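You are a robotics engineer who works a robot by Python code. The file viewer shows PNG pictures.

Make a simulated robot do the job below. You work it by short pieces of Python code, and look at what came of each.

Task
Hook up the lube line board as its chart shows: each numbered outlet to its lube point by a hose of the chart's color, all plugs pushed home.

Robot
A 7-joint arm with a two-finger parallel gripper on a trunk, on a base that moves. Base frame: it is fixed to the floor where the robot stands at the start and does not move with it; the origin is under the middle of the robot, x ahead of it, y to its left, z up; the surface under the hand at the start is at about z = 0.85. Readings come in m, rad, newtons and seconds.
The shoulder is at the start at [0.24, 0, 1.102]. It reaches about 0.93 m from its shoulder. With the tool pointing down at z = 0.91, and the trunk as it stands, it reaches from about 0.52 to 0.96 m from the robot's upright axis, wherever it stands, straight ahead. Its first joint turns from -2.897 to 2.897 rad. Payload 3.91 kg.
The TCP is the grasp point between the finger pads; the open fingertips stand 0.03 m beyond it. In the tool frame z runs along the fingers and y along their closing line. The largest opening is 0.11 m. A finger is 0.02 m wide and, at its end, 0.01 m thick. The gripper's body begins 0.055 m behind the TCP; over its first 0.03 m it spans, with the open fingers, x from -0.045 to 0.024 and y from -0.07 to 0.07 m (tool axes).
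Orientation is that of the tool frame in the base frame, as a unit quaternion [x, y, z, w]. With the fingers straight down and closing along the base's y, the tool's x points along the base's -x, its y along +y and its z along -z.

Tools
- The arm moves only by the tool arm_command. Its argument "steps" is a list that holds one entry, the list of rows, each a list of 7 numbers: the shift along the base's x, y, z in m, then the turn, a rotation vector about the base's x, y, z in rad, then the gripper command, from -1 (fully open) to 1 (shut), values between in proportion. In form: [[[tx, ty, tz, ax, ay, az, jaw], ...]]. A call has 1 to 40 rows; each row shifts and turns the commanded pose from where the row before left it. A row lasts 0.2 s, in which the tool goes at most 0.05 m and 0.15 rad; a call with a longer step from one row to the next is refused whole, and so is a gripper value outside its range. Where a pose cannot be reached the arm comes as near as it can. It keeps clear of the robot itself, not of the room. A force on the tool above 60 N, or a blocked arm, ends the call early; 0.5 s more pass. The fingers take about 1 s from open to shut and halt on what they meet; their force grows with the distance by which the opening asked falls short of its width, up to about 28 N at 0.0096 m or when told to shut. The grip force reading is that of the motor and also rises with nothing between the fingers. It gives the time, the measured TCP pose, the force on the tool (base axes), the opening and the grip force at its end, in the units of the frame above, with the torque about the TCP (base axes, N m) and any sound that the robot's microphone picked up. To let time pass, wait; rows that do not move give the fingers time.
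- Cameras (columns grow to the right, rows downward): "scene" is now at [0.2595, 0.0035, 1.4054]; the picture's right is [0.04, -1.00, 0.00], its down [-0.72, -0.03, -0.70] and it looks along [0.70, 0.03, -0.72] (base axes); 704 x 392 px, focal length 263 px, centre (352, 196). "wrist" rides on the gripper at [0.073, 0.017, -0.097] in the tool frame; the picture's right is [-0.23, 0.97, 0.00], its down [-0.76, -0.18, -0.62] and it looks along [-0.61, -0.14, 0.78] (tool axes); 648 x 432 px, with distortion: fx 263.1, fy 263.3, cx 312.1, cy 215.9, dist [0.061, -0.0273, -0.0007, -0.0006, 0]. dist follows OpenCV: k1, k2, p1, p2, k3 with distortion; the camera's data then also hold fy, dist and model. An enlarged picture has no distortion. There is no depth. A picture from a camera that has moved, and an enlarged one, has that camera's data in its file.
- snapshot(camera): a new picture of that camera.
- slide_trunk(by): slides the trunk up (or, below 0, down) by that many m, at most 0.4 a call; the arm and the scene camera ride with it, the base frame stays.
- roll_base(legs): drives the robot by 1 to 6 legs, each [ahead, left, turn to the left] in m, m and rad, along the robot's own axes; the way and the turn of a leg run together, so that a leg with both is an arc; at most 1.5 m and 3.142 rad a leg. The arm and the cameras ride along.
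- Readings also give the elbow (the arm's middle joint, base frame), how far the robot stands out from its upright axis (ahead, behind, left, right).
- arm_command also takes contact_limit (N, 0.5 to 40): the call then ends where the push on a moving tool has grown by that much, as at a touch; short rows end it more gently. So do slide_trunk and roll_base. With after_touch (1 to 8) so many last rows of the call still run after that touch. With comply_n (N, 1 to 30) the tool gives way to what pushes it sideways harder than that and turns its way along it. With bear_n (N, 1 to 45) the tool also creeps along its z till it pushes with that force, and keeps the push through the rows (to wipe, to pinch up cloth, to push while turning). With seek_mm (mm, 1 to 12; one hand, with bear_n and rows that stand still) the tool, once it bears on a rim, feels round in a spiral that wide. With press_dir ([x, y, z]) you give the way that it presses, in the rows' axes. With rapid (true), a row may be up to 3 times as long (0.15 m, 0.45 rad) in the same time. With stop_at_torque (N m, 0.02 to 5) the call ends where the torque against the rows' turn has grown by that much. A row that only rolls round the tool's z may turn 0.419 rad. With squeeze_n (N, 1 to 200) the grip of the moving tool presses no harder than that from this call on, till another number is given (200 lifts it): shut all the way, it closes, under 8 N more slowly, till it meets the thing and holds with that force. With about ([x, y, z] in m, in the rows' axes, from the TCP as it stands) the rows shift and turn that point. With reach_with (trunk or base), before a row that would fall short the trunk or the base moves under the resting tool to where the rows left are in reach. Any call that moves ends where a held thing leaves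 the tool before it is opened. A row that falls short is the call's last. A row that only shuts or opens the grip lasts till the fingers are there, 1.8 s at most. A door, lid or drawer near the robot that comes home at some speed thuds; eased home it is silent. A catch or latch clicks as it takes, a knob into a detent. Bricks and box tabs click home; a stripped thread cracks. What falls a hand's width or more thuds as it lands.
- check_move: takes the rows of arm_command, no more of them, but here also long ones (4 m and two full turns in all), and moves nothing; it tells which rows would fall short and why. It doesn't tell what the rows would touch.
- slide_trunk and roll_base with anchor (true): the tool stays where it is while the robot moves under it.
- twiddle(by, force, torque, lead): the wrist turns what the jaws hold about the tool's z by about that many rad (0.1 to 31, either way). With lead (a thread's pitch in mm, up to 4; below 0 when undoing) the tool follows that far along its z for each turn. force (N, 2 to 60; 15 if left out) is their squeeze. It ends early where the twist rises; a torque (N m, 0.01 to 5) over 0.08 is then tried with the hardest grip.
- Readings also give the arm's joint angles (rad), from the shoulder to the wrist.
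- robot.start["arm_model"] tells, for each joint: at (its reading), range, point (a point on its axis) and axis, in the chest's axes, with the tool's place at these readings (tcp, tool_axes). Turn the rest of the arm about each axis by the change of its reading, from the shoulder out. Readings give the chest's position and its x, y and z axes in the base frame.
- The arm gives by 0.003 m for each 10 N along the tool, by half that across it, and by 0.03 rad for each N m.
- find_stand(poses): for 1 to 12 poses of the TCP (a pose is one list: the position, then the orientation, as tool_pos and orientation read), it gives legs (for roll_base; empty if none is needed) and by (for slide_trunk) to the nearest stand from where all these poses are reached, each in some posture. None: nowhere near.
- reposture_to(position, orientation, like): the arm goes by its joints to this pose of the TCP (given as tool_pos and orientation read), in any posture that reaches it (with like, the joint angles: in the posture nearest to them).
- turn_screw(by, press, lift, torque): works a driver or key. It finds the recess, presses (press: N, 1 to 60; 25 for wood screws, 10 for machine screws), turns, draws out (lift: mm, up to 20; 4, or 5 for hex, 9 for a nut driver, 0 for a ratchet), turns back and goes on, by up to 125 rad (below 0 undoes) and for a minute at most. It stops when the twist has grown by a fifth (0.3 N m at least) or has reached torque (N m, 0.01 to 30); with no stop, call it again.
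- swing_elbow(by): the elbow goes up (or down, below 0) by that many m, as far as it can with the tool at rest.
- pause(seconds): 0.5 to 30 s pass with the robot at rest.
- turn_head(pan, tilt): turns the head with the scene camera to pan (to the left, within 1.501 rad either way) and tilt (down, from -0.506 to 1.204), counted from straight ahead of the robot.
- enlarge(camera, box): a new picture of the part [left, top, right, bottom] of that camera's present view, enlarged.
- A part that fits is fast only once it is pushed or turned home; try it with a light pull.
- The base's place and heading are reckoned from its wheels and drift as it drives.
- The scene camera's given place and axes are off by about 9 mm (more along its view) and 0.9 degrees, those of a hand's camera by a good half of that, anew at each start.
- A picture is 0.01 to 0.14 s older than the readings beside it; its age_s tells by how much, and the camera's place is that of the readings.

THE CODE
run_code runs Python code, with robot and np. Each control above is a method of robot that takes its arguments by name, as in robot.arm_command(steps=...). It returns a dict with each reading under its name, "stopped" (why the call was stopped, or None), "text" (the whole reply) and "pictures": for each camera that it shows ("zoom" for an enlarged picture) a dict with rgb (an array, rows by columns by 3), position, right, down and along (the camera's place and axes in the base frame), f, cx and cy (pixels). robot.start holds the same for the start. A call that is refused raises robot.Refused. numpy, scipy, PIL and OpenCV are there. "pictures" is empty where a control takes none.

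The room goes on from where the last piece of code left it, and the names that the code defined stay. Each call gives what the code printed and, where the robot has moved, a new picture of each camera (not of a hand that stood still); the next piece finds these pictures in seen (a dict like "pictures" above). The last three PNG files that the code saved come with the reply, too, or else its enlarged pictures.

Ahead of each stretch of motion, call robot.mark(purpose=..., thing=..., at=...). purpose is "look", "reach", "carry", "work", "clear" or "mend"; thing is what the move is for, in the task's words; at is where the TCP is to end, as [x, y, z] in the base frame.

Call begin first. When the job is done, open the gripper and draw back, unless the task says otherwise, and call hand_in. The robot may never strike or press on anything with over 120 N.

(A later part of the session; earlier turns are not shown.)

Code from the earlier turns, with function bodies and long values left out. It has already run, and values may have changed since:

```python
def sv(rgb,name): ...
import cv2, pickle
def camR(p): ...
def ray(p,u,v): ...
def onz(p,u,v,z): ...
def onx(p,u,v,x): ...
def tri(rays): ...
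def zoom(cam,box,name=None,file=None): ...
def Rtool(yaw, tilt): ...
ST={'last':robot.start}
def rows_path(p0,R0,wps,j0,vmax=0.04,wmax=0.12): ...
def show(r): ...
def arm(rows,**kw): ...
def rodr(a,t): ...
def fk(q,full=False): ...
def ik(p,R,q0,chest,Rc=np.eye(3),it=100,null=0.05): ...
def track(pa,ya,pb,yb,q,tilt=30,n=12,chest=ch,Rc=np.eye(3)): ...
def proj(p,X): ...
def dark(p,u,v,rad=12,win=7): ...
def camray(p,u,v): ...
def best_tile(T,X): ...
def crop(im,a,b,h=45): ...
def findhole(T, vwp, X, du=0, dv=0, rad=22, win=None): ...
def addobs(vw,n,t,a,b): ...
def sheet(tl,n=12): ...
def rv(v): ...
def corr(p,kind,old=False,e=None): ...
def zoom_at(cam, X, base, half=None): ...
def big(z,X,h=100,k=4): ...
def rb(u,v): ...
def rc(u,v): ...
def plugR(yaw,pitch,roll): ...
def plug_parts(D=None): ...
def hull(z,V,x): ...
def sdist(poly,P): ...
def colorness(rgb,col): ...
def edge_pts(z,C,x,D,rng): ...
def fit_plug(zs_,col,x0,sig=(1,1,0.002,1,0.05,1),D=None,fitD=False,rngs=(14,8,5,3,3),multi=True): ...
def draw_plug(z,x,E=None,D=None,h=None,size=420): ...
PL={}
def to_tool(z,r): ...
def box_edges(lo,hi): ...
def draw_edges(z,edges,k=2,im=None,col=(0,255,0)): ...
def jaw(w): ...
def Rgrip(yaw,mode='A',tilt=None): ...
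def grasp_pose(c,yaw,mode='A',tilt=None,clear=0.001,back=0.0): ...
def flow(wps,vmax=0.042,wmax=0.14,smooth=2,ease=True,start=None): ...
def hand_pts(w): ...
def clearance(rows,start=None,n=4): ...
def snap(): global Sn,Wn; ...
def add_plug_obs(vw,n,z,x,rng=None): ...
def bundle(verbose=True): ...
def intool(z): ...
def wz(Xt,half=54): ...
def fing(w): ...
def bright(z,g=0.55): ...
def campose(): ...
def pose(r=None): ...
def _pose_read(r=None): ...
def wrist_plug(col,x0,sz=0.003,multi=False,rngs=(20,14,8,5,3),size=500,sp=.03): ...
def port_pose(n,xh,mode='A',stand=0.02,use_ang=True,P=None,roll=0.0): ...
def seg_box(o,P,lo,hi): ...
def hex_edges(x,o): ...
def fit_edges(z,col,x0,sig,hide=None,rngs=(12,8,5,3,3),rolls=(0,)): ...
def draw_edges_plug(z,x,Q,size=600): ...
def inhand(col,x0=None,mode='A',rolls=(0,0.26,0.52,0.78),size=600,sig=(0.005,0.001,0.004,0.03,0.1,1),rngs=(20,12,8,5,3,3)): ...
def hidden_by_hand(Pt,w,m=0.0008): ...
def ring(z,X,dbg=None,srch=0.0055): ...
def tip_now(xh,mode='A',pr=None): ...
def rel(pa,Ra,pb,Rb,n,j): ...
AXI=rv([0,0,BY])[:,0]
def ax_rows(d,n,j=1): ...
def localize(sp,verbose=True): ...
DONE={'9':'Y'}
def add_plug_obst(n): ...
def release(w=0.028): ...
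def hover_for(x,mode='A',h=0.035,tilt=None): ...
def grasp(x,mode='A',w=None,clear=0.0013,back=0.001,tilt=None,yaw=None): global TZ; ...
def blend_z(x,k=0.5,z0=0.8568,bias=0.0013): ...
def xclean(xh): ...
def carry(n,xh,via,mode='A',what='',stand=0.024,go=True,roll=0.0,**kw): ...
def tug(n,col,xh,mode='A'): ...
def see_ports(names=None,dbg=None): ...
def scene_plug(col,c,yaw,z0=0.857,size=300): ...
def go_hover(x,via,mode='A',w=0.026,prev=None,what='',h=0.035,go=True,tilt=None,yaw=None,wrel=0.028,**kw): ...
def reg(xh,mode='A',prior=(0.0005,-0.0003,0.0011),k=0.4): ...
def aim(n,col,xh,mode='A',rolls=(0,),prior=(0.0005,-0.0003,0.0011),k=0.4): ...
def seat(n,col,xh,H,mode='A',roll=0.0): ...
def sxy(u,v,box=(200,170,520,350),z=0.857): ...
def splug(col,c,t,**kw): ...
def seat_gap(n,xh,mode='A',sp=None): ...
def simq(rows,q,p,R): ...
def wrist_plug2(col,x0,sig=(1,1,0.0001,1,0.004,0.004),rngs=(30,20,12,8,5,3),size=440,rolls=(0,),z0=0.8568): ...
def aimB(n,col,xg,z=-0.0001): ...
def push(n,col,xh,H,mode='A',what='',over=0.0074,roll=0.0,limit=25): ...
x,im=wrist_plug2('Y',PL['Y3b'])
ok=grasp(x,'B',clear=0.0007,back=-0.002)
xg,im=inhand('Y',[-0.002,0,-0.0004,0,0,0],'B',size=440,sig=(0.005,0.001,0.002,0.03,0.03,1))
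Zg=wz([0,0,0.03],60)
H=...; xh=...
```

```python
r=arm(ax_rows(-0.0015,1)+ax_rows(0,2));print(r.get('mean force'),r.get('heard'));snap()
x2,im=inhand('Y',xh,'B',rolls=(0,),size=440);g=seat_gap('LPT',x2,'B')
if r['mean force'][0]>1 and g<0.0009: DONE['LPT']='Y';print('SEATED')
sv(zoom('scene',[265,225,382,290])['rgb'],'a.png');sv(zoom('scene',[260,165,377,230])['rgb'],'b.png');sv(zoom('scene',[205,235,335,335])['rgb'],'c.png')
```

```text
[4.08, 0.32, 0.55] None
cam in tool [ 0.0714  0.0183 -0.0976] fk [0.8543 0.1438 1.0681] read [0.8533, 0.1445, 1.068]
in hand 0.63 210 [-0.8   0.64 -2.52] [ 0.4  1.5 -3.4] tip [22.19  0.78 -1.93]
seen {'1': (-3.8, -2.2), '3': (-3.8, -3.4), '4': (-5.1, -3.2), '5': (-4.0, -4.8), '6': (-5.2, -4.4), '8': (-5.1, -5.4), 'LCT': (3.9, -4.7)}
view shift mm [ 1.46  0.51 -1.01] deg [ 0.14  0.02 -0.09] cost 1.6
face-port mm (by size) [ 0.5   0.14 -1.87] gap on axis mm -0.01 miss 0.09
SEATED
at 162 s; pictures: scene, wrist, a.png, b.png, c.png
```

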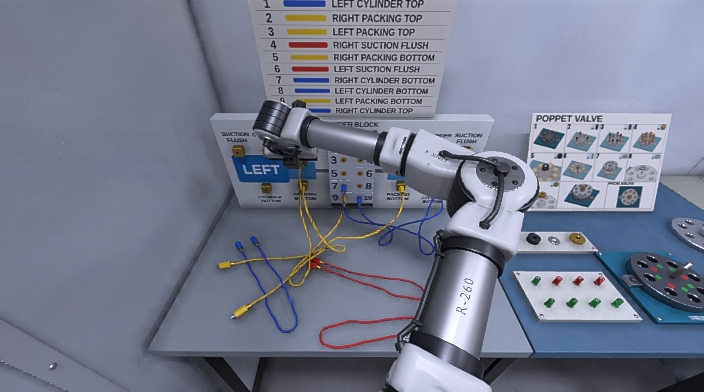

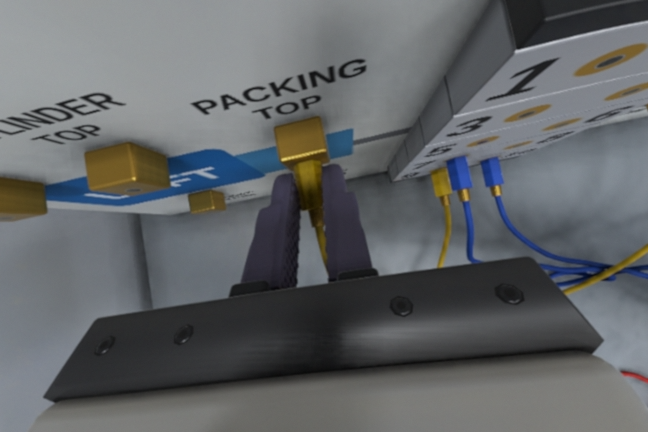

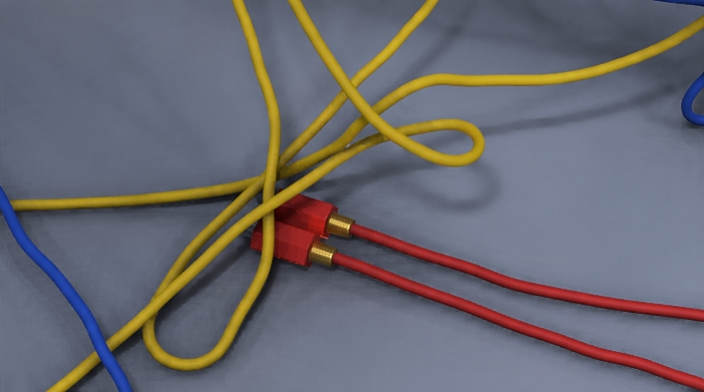

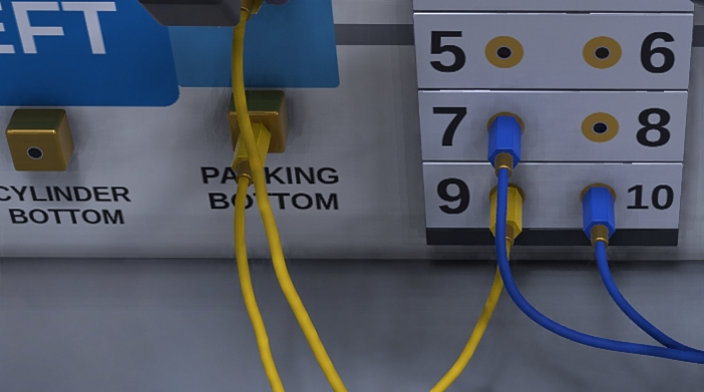

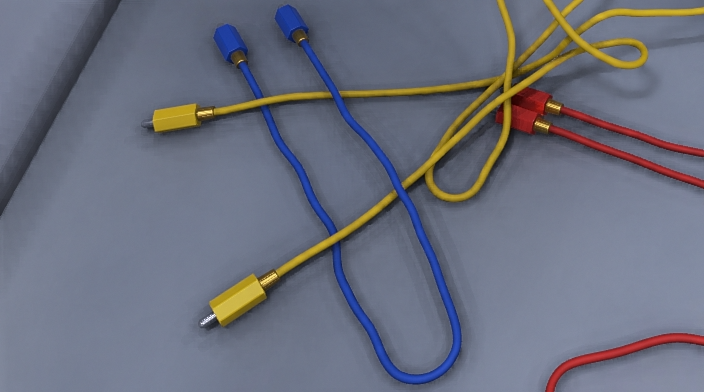

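```python
def tug(n,col,xh,mode='A'):
    r=ST['last'];f=np.array(r.get('mean force') or r['contact_force'])@AXI
    d=(f-4.0)*0.00036-(0.0008 if mode=='B' else 0.0003)
    r=arm(ax_rows(d,3)+ax_rows(0,2));print('tug',round(d*1000,1),r.get('mean force'),r.get('heard'),r['stopped']);snap()
    x2,im=inhand(col,xh,mode,rolls=(0,),size=440);g=seat_gap(n,x2,mode);return (np.array(r['mean force'])@AXI),g
x,im=scene_plug('B',PL['B1b'][:3],PL['B1b'][3]);PL['B1b']=x
rows=go_hover(x,[([0.745,0.235,1.06],Rgrip(np.radians(28),'B'))],mode='B',w=0.026,prev='LPT',what='first plug of the blue hose for outlet 8')
x,im2=wrist_plug2('B',PL['B1b'],size=300);xf,_=wrist_plug2('B',x,sig=(1,1,0.01,1,0.004,0.004),rngs=(5,3,3));sv(np.hstack([im,im2]),'a.png')
```

```text
scene plug 0.45 41 [0.7575 0.2788 0.857 ] [38.2 -0.4  0.1]
12 [('table', (0.036, 9)), ('fitLPT', (0.047, 0)), ('fitLCT', (0.0607, 0)), ('board', (0.0626, 0))] every row is in reach
released 0.0288 [-0.4, -0.4, -0.5] None
{'stopped': None, 'time': 165.7, 'tool_pos': [0.7417, 0.2684, 0.9162], 'orientation': [0.888, 0.308, 0.322, -0.111], 'contact_force': [0.7, 0.3, 0.1], 'moment': [0.01, 0.04, -0.01], 'width': 0.0254, 'grip_force': 0.1, 'joint angles': [0.6, 1.599, -1.665, 2.028, -2.143, 1.014, 0.965], 'elbow': [0.5625, -0.163, 1.1087]}
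{"joints allow a turn about the tool's z of": [2.967, -4.363]}
cam in tool [ 0.0726  0.0185 -0.0953] fk [0.7437 0.2674 0.9161] read [0.7417, 0.2684, 0.9162]
plug 0.6 248 [0.7582 0.2788 0.8568] [37.5 -0.  -0.8]
plug 0.63 252 [0.758  0.2785 0.8586] [37.9 -0.  -1. ]
at 166 s; pictures: scene, wrist, a.png
```

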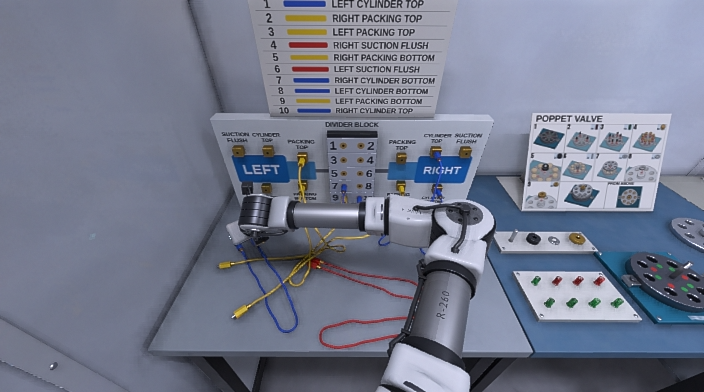

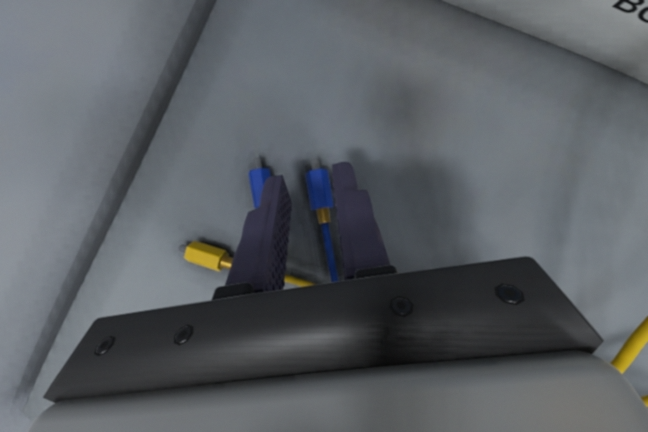

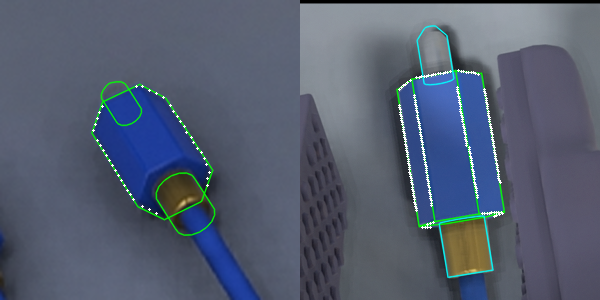

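```python
x[2]=0.8572
def pickB(x,col,w=None,clear=0.0007):
    global Zg
    ok=grasp(x,'B',w=w,clear=clear,back=-0.002)
    xg,im=inhand(col,[-0.002,0,-0.0004,0,0,0],'B',size=440,sig=(0.005,0.001,0.002,0.03,0.03,1));Zg=wz([0,0,0.03],60);sv(im,'b.png')
    xh=xg.copy();xh[2]=-0.0007;xh[4]=0
    return ok and abs(xg[3])<0.07 and abs(xg[0]+0.002)<0.0035,xg,xh
def cmpB(): sv(np.hstack([Zg['rgb'],wz([0,0,0.03],60)['rgb']]),'c.png')
ok,xg,xh=pickB(x,'B')
if ok:
    p0,R0=pose()
    rows=carry('8',xh,[(p0+[-0.015,-0.01,0.07],Rgrip(np.radians(30),'B')),(np.array([0.67,0.15,1.02]),Rgrip(np.radians(5),'B')),(np.array([0.69,0.02,1.02]),Rgrip(np.radians(-8),'B')),(np.array([0.76,-0.015,1.0]),Rgrip(0,'B'))],mode='B',what='blue hose plug to outlet 8')
    xh,H=aimB('8','B',xg,z=-0.0007);cmpB()
```

```text
4 [('table', (0.0009, 3)), ('plugLPB', (0.0887, 2)), ('plugLPT', (0.1009, 0)), ('wall', (0.1068, 2))]
width 0.0148 grip 28.1 force [0.2, -0.3, 0.2]
cam in tool [ 0.0728  0.0192 -0.0966] fk [0.7451 0.2689 0.8795] read [0.7446, 0.2703, 0.8799]
in hand 0.59 216 [-2.88  0.55  0.52] [ 1.9 -1.8 -2.6] tip [20.09  1.31 -0.21]
15 [('plug7', (0.0198, 13)), ('plug10', (0.0301, 13)), ('plug9', (0.0359, 13)), ('block', (0.0361, 13))] every row is in reach
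{'stopped': None, 'time': 171.7, 'tool_pos': [0.82, -0.0132, 0.9794], 'orientation': [0.939, -0.002, 0.343, 0.0], 'contact_force': [0.1, -0.4, 0.5], 'moment': [0.01, -0.03, -0.01], 'width': 0.0148, 'grip_force': 27.5, 'joint angles': [1.056, 1.63, -1.511, 1.993, -2.091, 1.213, 1.061], 'elbow': [0.4536, -0.2869, 1.1248]}
{"joints allow a turn about the tool's z of": [2.618, -4.189]}
cam in tool [ 0.0724  0.0184 -0.0968] fk [ 0.822  -0.0133  0.98  ] read [0.82, -0.0132, 0.9794]
in hand 0.58 217 [-2.19  0.85 -2.8 ] [ 1.8 -1.6 -2.9] tip [20.79  1.58 -3.43]
used [-2.41  0.65 -1.18] 0.0766108129608073
seen {'5': (0.0, -0.9), '6': (-0.5, -0.8), '8': (-0.7, -1.2)}
view shift mm [ 0.71  0.62 -0.29] deg [ 0.08  0.01 -0.02] cost 0.5
tip - hole mm [-24.9    1.08  -0.45]
at 172 s; pictures: scene, wrist, b.png, a.png, c.png
```

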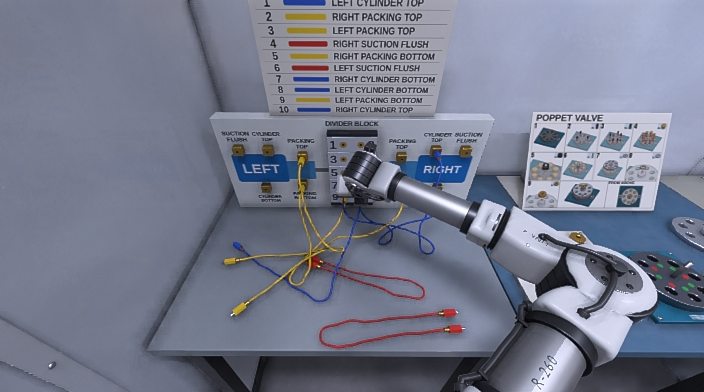

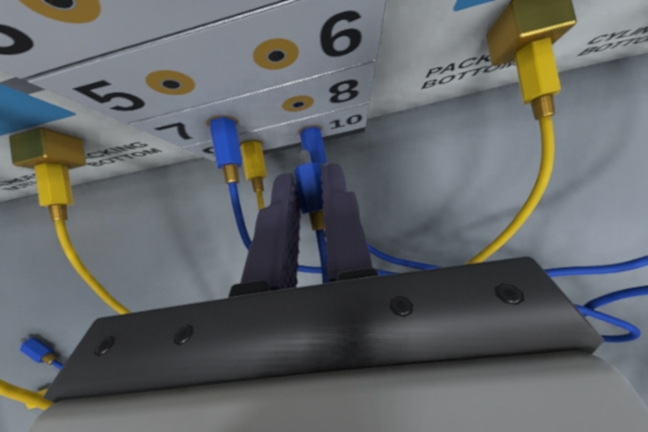

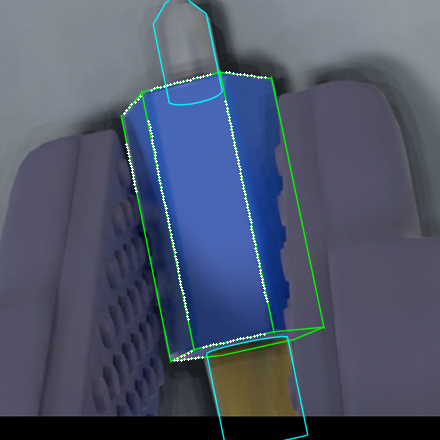

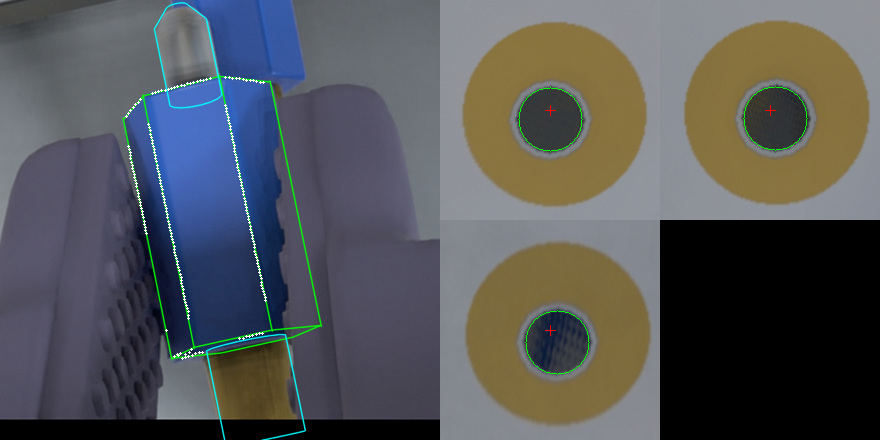

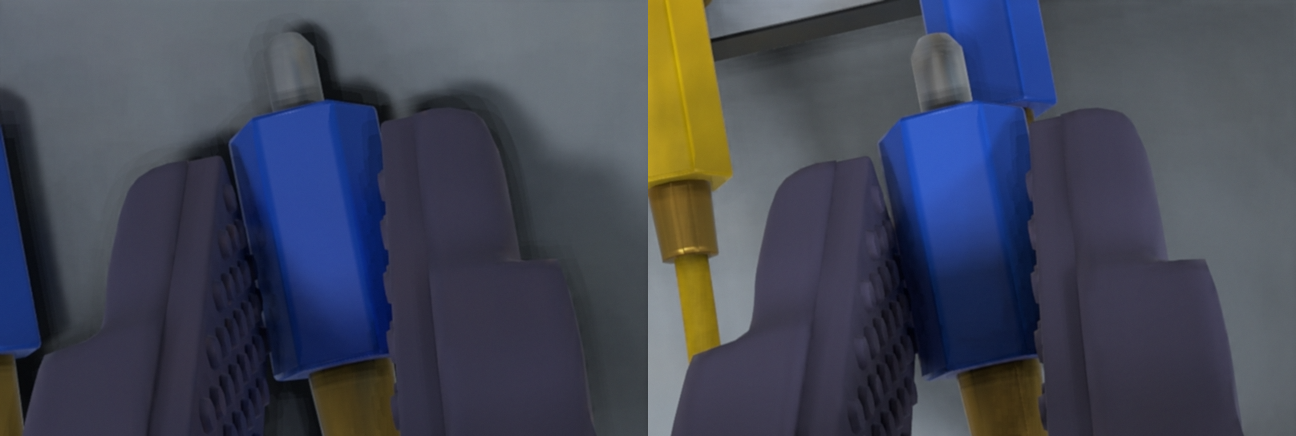

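```python
def xclean(xh):
    y=np.array(xh,float);y[3]=0.8*y[3];return y
xh[2]=-0.0008
seat('8','B',xh,H,'B');sv(zoom('scene',[205,215,385,335])['rgb'],'c.png')
```

```text
push: None [-18.6, -2.3, -0.9] [-18.61, -2.12, -1.08] heard snap
cam in tool [ 0.0726  0.0172 -0.0961] fk [ 0.8562 -0.0138  0.98  ] read [0.856, -0.0135, 0.9802]
in hand 0.55 217 [-2.51  0.51 -1.32] [ 1.2  0.1 -2.6] tip [20.49  1.01 -1.29]
seen {'3': (2.3, -1.4), '4': (0.9, -1.2), '5': (2.2, -2.6), '6': (0.9, -2.4)}
view shift mm [ 0.81 -0.4  -0.4 ] deg [ 0.02 -0.   -0.04] cost 0.4
face-port mm (by size) [ 0.58  0.28 -1.13] gap on axis mm -0.35 miss 0.14
tug -8.9 [2.28, 0.31, 0.39] None None
cam in tool [ 0.071   0.017  -0.0978] fk [ 0.8569 -0.0141  0.9787] read [0.8574, -0.0136, 0.9792]
in hand 0.55 217 [-2.53  0.52 -1.17] [ 1.1 -0.  -2.9] tip [20.47  0.96 -1.17]
seen {'3': (2.3, -1.3), '4': (1.1, -1.2), '5': (2.3, -2.5), '6': (1.1, -2.5)}
view shift mm [ 0.84 -0.57 -0.31] deg [-0.   -0.02 -0.01] cost 0.4
face-port mm (by size) [ 0.55  0.25 -1.1 ] gap on axis mm -0.3 miss 0.11
SEATED 8
at 176 s; pictures: scene, wrist, a.png, b.png, c.png
```

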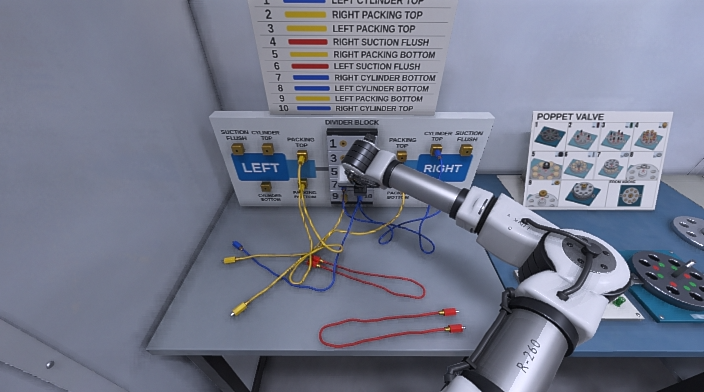

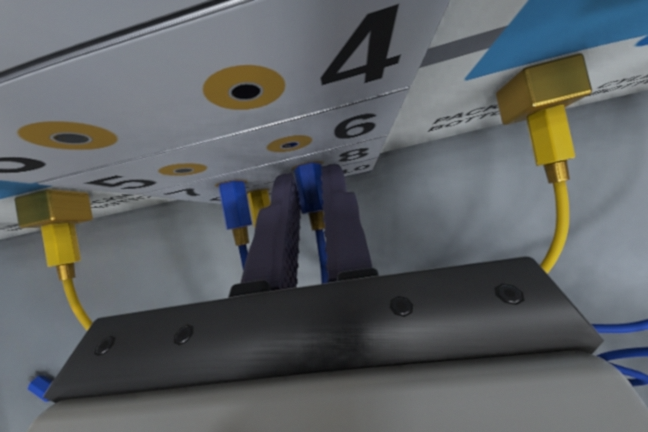

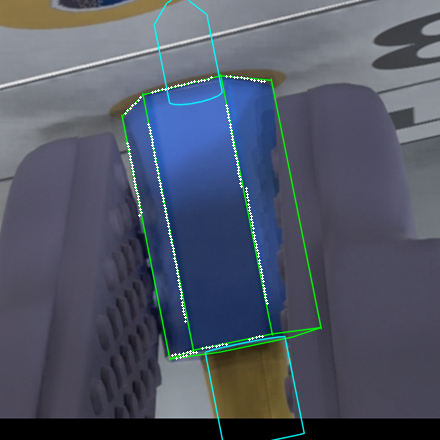

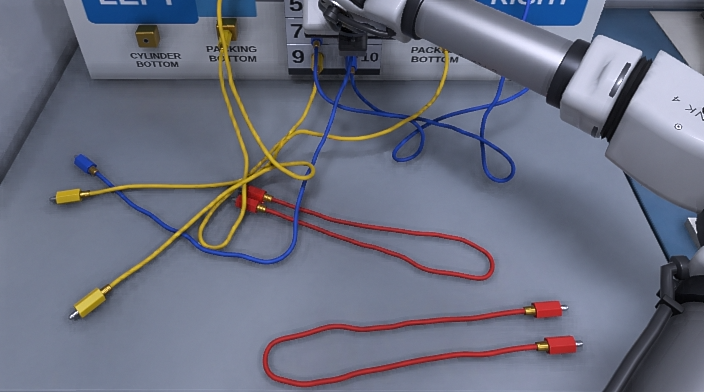

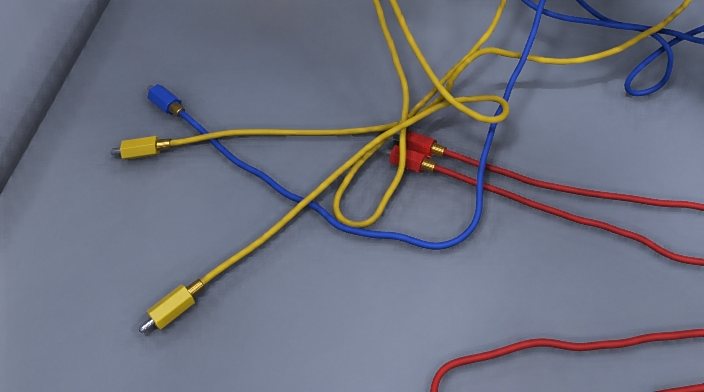

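```python
x,im=splug('Y',(68,196),(50,200));PL['Y2a']=x
rows=go_hover(x,[([0.69,0.12,1.07],Rgrip(np.radians(50),'B'))],mode='B',w=0.026,prev='8',what='free plug of the yellow hose from RIGHT PACKING BOTTOM')
x,im2=wrist_plug2('Y',PL['Y2a'],size=400);xf,im3=wrist_plug2('Y',x,sig=(1,1,0.01,1,0.05,0.2),rngs=(8,5,3,3),size=400);sv(np.hstack([cv2.resize(im,(400,400)),im2,im3]),'a.png')
```

```text
scene plug 0.29 52 [0.6878 0.3199 0.857 ] [100.5  -0.   -0.5]
18 [('plug7', (0.0263, 0)), ('table', (0.036, 15)), ('block', (0.0398, 0)), ('plugLPT', (0.0556, 15))] every row is in reach
released 0.0289 [-0.3, -0.3, -0.5] None
{'stopped': None, 'time': 180.9, 'tool_pos': [0.6918, 0.3005, 0.9163], 'orientation': [0.602, 0.723, 0.218, -0.261], 'contact_force': [0.3, 0.9, 0.0], 'moment': [0.0, -0.02, -0.01], 'width': 0.0266, 'grip_force': 0.0, 'joint angles': [0.571, 1.374, -1.468, 1.794, -1.375, 1.119, -0.593], 'elbow': [0.5597, -0.1536, 1.0288]}
{"joints allow a turn about the tool's z of": [4.363, -2.269]}
cam in tool [ 0.0714  0.0167 -0.0973] fk [0.6928 0.3001 0.9161] read [0.6918, 0.3005, 0.9163]
plug 0.67 249 [0.689  0.3175 0.8568] [101.2  -0.    0. ]
plug 0.61 221 [0.6891 0.3174 0.8578] [100.9  -0.3  -4.3]
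at 181 s; pictures: scene, wrist, a.png
```

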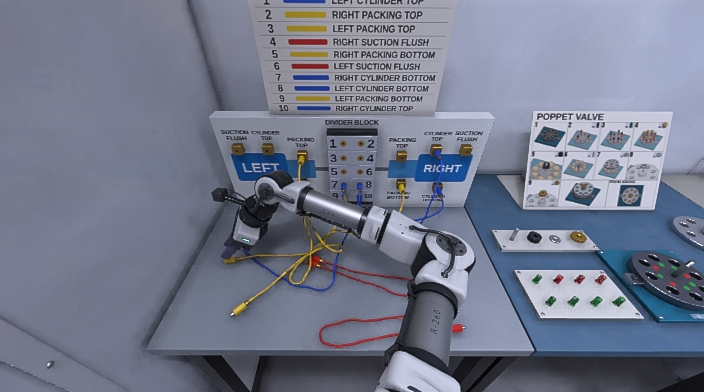

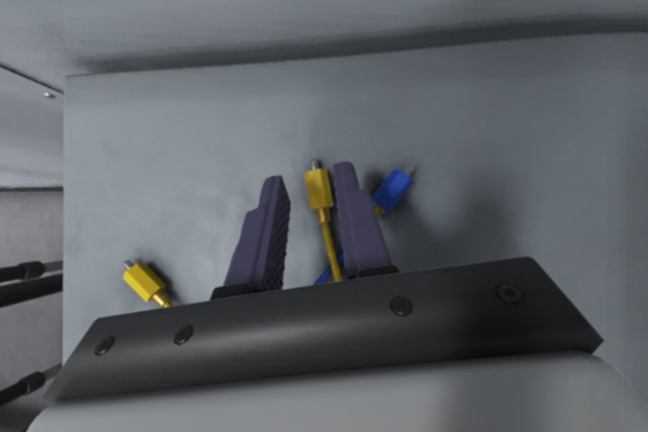

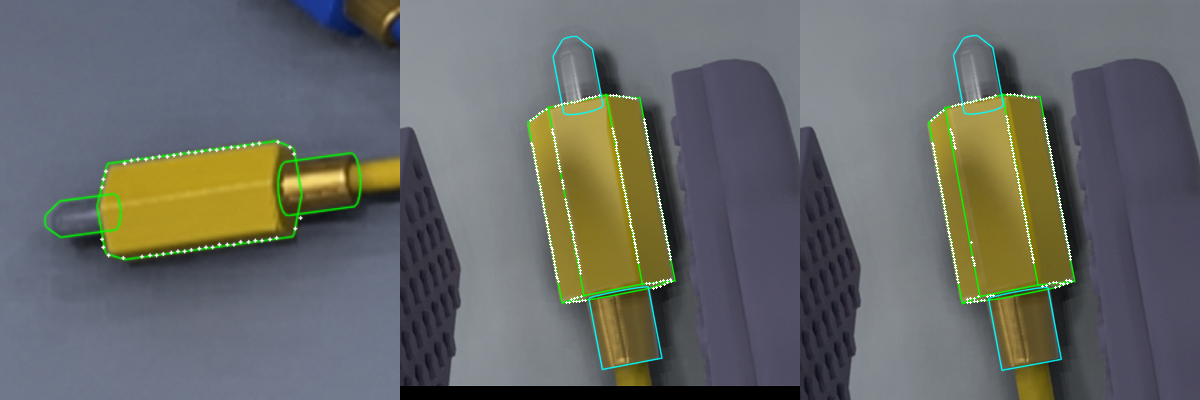

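```python
x[2]=0.857
ok,xg,xh=pickB(x,'Y',w=0.024)
if ok:
    p0,R0=pose()
    rows=carry('5',xh,[(p0+[-0.005,-0.02,0.065],Rgrip(np.radians(92),'B')),(np.array([0.65,0.16,1.02]),Rgrip(np.radians(50),'B')),(np.array([0.68,0.05,1.05]),Rgrip(np.radians(12),'B')),(np.array([0.76,0.03,1.04]),Rgrip(0,'B'))],mode='B',what='yellow hose plug to outlet 5')
    xh,H=aimB('5','Y',xg,z=-0.0007);cmpB()
```

```text
4 [('table', (0.0007, 3)), ('plugLPT', (0.052, 1)), ('plugLPB', (0.0636, 3)), ('wall', (0.0787, 2))]
width 0.0144 grip 27.9 force [-0.4, 0.0, -0.2]
cam in tool [ 0.0734  0.0148 -0.0963] fk [0.6934 0.3024 0.8797] read [0.693, 0.3025, 0.8796]
in hand 0.54 195 [-2.37  0.32  0.38] [ 0.   0.1 -2.8] tip [20.63  0.33  0.42]
18 [('plug7', (0.0302, 16)), ('plug8', (0.0354, 16)), ('block', (0.0369, 16)), ('table', (0.0372, 0))] every row is in reach
{'stopped': None, 'time': 187.5, 'tool_pos': [0.8213, 0.0323, 1.0235], 'orientation': [0.94, -0.001, 0.341, 0.001], 'contact_force': [0.7, 0.2, -0.2], 'moment': [0.0, 0.03, 0.02], 'width': 0.0144, 'grip_force': 28.4, 'joint angles': [0.949, 1.703, -1.44, 1.963, -2.012, 1.3, 1.112], 'elbow': [0.482, -0.2606, 1.152]}
{"joints allow a turn about the tool's z of": [2.618, -4.189]}
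cam in tool [ 0.0719  0.0178 -0.096 ] fk [0.8213 0.0327 1.024 ] read [0.8213, 0.0323, 1.0235]
in hand 0.52 215 [-1.07  0.99 -5.16] [ 1.4 -0.4 -1.1] tip [21.92  1.57 -5.34]
used [-1.57  0.57 -1.74] -0.16245329559471067
seen {'3': (0.0, -1.0), '4': (-0.2, -0.9), '5': (-0.0, -1.2), '6': (-0.2, -1.1)}
view shift mm [0.31 0.09 0.47] deg [ 0.01 -0.   -0.02] cost 0.2
tip - hole mm [-23.2    1.06  -1.37]
at 188 s; pictures: scene, wrist, b.png, a.png, c.png
```

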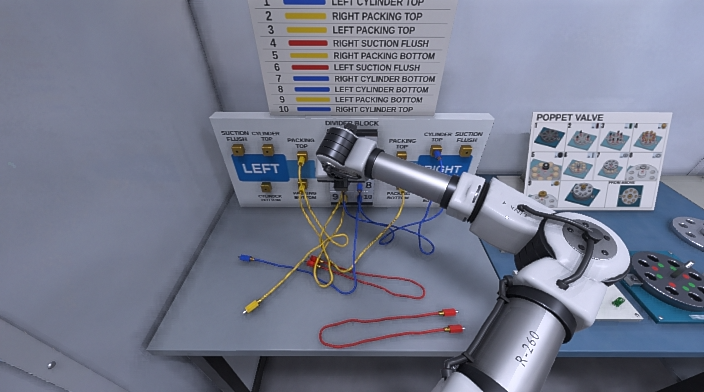

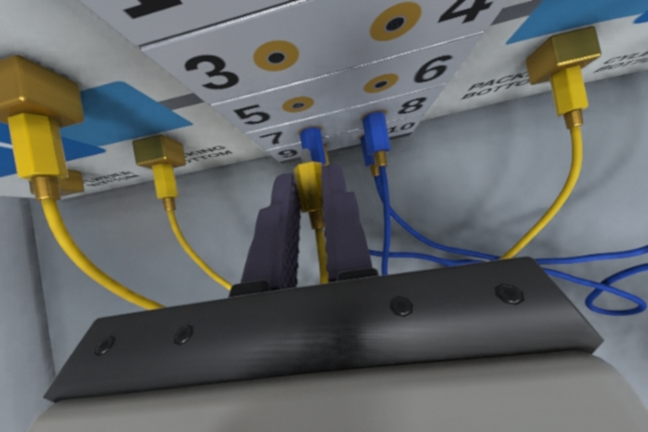

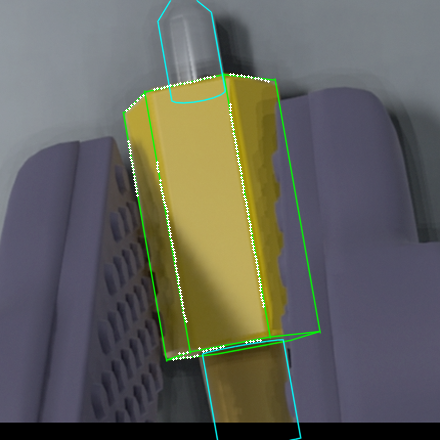

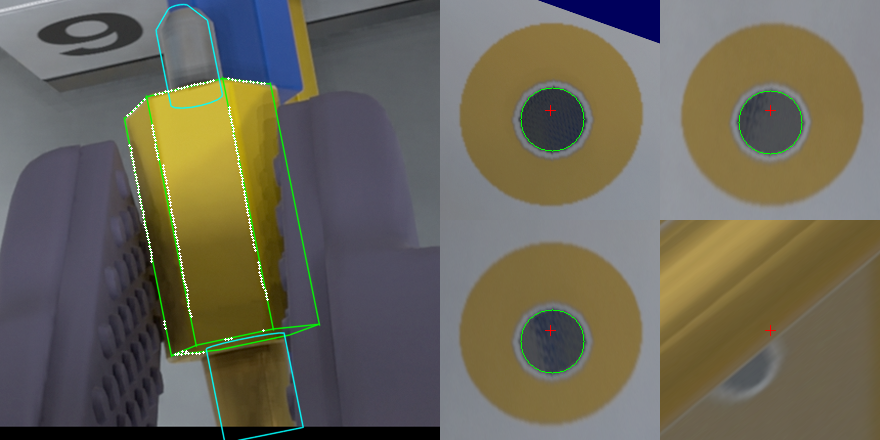

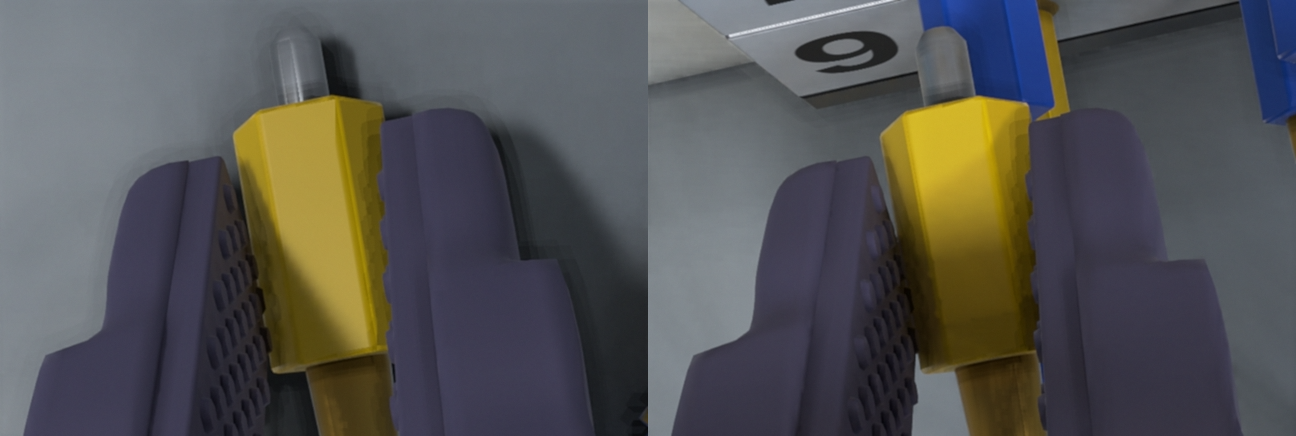

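```python
xh=np.array([-0.0021,0.0004,-0.0006,np.radians(0.4),0,xg[5]])
seat('5','Y',xh,H,'B');sv(zoom('scene',[225,215,405,335])['rgb'],'c.png')
```

```text
push: None [-19.1, -0.8, -1.5] [-18.89, -0.18, -1.17] heard snap
cam in tool [ 0.0724  0.0188 -0.0961] fk [0.8556 0.0322 1.0255] read [0.8563, 0.0325, 1.0238]
in hand 0.57 214 [-1.35  0.77 -3.98] [0.6 0.8 0.3] tip [21.65  1.   -3.67]
seen {'1': (-0.9, 0.2), '2': (-0.4, 0.5), '3': (-1.0, 0.5), '4': (-0.5, 1.1), '6': (-0.6, 1.7)}
view shift mm [-0.32  0.69  0.34] deg [ 0.12  0.01 -0.08] cost 0.7
face-port mm (by size) [ 1.06  0.5  -3.45] gap on axis mm -0.33 miss 0.07
tug -9.0 [4.07, 0.78, 0.0] None None
cam in tool [ 0.073   0.0177 -0.0972] fk [0.8552 0.0328 1.023 ] read [0.8557, 0.0326, 1.0232]
in hand 0.51 209 [-1.02  1.08 -5.78] [ 1.1 -0.7 -0.3] tip [21.97  1.53 -6.06]
seen {'1': (0.5, 0.8), '2': (0.4, 0.9), '3': (0.5, 0.5), '4': (0.3, 0.7), '6': (0.3, 0.4)}
view shift mm [ 0.11 -0.44 -1.03] deg [ 0.02 -0.01 -0.02] cost 0.5
face-port mm (by size) [ 1.49  0.94 -5.62] gap on axis mm -0.17 miss 0.24
SEATED 5
at 192 s; pictures: scene, wrist, a.png, b.png, c.png
```

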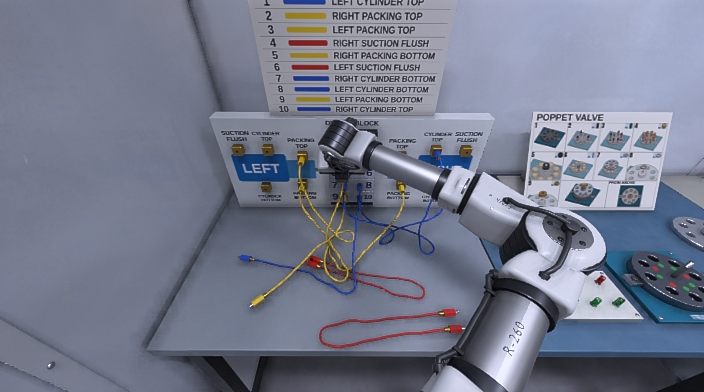

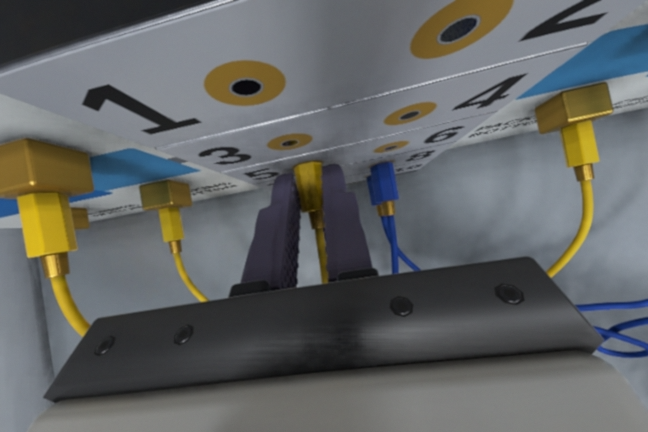

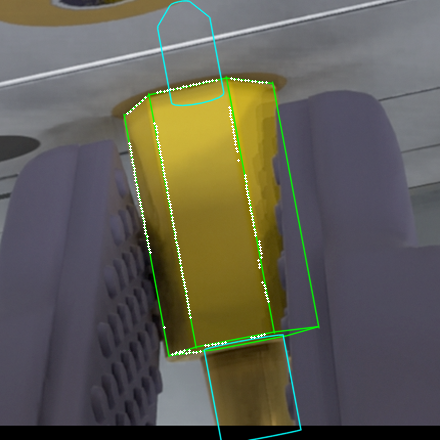

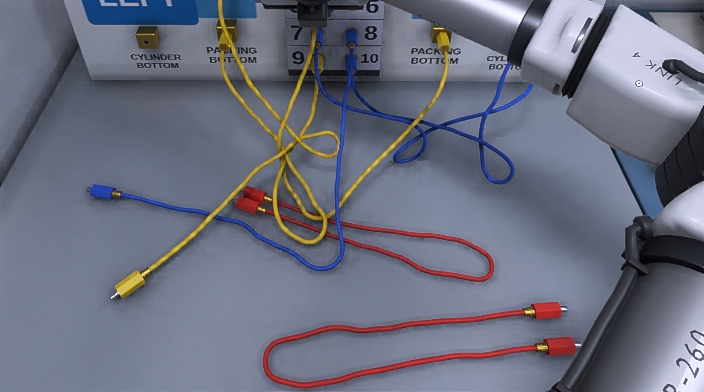

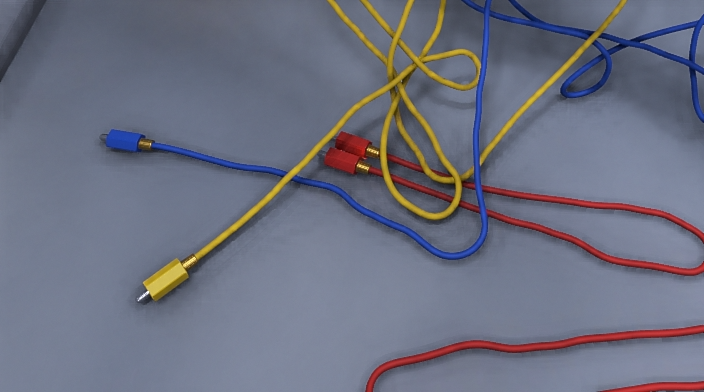

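```python
x,im=splug('Y',(129,285),(110,298));PL['Y3a']=x
rows=go_hover(x,[([0.67,0.12,1.08],Rgrip(np.radians(65),'B'))],mode='B',w=0.028,prev='5',what='free plug of the yellow hose from LEFT PACKING TOP')
x,im2=wrist_plug2('Y',PL['Y3a'],size=400);xf,im3=wrist_plug2('Y',x,sig=(1,1,0.01,1,0.05,0.2),rngs=(8,5,3,3),size=400);sv(np.hstack([cv2.resize(im,(400,400)),im2,im3]),'a.png')
```

```text
scene plug 0.66 62 [0.5797 0.2173 0.857 ] [134.9  -0.   10.3]
22 [('table', (0.036, 19)), ('block', (0.0391, 0)), ('board', (0.0606, 0)), ('plugLPT', (0.0628, 2))] every row is in reach
released 0.0288 [-0.3, -0.5, 0.0] None
{'stopped': None, 'time': 198.3, 'tool_pos': [0.593, 0.2036, 0.915], 'orientation': [0.361, 0.868, 0.134, -0.314], 'contact_force': [0.1, -0.1, 0.8], 'moment': [-0.01, -0.01, -0.04], 'width': 0.0288, 'grip_force': 0.1, 'joint angles': [0.752, 1.25, -1.421, 1.965, -1.185, 1.524, -1.108], 'elbow': [0.5165, -0.1995, 0.9918]}
{"joints allow a turn about the tool's z of": [4.712, -1.92]}
cam in tool [ 0.0716  0.0167 -0.0959] fk [0.5926 0.2048 0.9145] read [0.593, 0.2036, 0.915]
plug 0.47 166 [0.58   0.2158 0.8568] [132.3   0.  -14.7]
plug 0.5 180 [0.5807 0.2155 0.86  ] [132.3  -2.5 -16.8]
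at 198 s; pictures: scene, wrist, a.png
```

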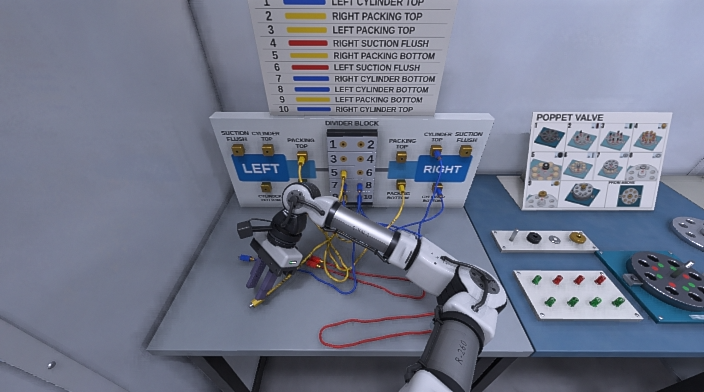

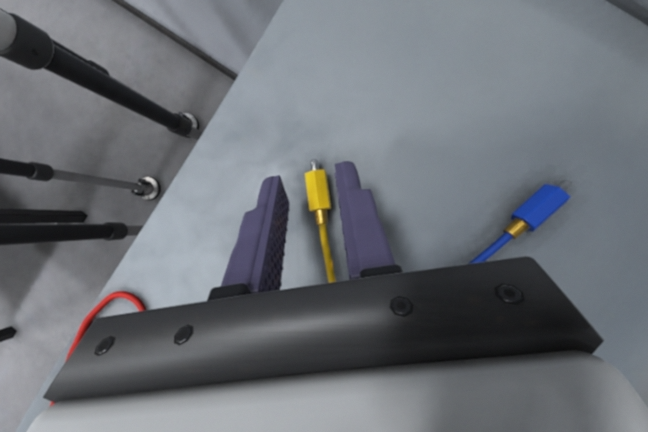

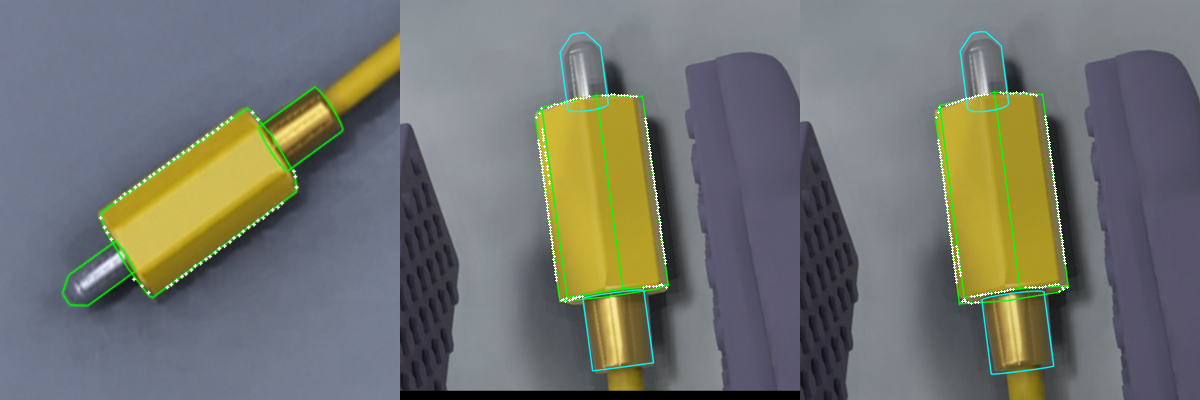

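```python
zs_=zoom_at('scene',x[:3],Sn);zw_=zoom_at('wrist',x[:3],Wn,half=60)
xf,im3=wrist_plug2('Y',np.r_[x[:2],0.858,x[3],0,np.radians(-26)],sig=(1,1,0.01,1,0.1,0.3),rngs=(12,8,5,3,3),size=500,z0=None,rolls=(-0.1,0,0.1))
sc,xs,Q,n=fit_edges(zs_,'Y',xf,(1,1,0.0005,0.02,0.2,0.1),rngs=(30,20,12,8));print(sc,n,xs[:3],np.degrees(xs[3:]))
sv(np.hstack([im3,draw_edges_plug(zs_,xf,np.zeros((0,2)),500),draw_edges_plug(zs_,xs,Q,500)]),'a.png')
```

```text
plug 0.66 273 [0.5808 0.2157 0.8589] [132.4  -2.5  28.4]
0.31556750215047435 60 [0.579  0.2164 0.8589] [134.0594  -0.2972  28.1286]
at 198 s; pictures: a.png
```

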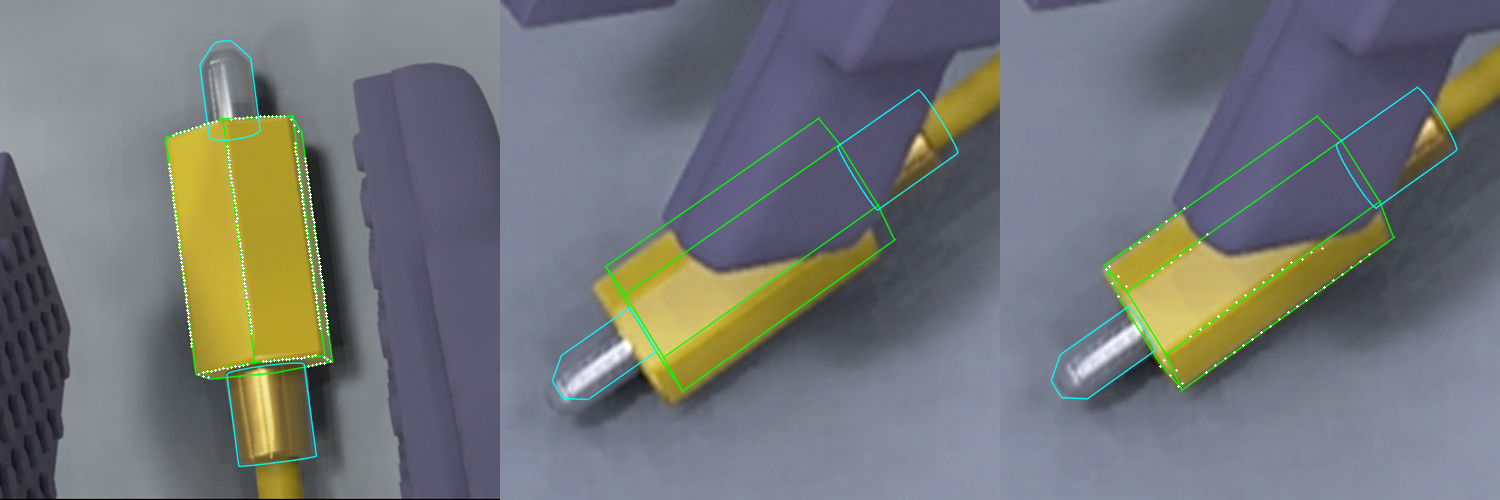

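```python
x=xf.copy();x[2]=0.8571
ok,xg,xh=pickB(x,'Y',w=0.026)
print(ST['last']['elbow'])
if ok:
    xh[2]=0.0005;xh[4]=np.radians(-1);p0,R0=pose()
    rows=carry('3',xh,[(p0+[0.005,-0.01,0.07],Rgrip(np.radians(122),'B')),(np.array([0.63,0.13,1.06]),Rgrip(np.radians(60),'B')),(np.array([0.73,0.045,1.09]),Rgrip(np.radians(8),'B'))],mode='B',what='yellow hose plug to outlet 3')
    xh,H=aimB('3','Y',xg,z=0.0005);cmpB()
```

```text
4 [('table', (0.0008, 3)), ('plugLPT', (0.0758, 0)), ('plug5', (0.0907, 3)), ('plugLPB', (0.1027, 3))]
width 0.0127 grip 27.5 force [-0.4, -0.1, 0.1]
cam in tool [ 0.0722  0.0166 -0.0955] fk [0.5913 0.2058 0.8821] read [0.5917, 0.2041, 0.8825]
in hand 0.54 129 [-2.39  0.4   1.16] [  0.4  -1.3 -27.7] tip [20.61  0.57  0.65]
[0.5081, -0.2028, 0.9748]
21 [('plug5', (0.0289, 19)), ('block', (0.0371, 19)), ('table', (0.0408, 0)), ('board', (0.0586, 19))] every row is in reach
{'stopped': None, 'time': 205.4, 'tool_pos': [0.82, 0.0326, 1.0641], 'orientation': [0.935, -0.001, 0.355, -0.002], 'contact_force': [0.1, 0.0, -0.2], 'moment': [0.03, 0.03, 0.0], 'width': 0.013, 'grip_force': 27.5, 'joint angles': [0.958, 1.761, -1.374, 1.957, -1.953, 1.318, 1.1], 'elbow': [0.4771, -0.2578, 1.1742]}
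{"joints allow a turn about the tool's z of": [2.443, -4.189]}
cam in tool [ 0.0732  0.0187 -0.0972] fk [0.8186 0.0333 1.0661] read [0.82, 0.0326, 1.0641]
in hand 0.53 127 [-2.11  0.66 -0.55] [  0.8  -1.6 -26.4] tip [20.88  1.   -1.21]
used [-2.23  0.56  0.26] -0.10688312515604649
seen {'1': (-0.7, 1.1), '2': (-0.4, 1.1), '3': (-0.8, 1.4), '4': (-0.4, 1.5), '6': (-0.4, 1.8), 'LCB': (-0.9, 0.9), 'RPT': (0.3, 1.2)}
view shift mm [-0.58  0.74 -0.46] deg [-0.03 -0.04 -0.05] cost 1.3
tip - hole mm [-25.36   0.38  -0.94]
at 205 s; pictures: scene, wrist, b.png, a.png, c.png
```

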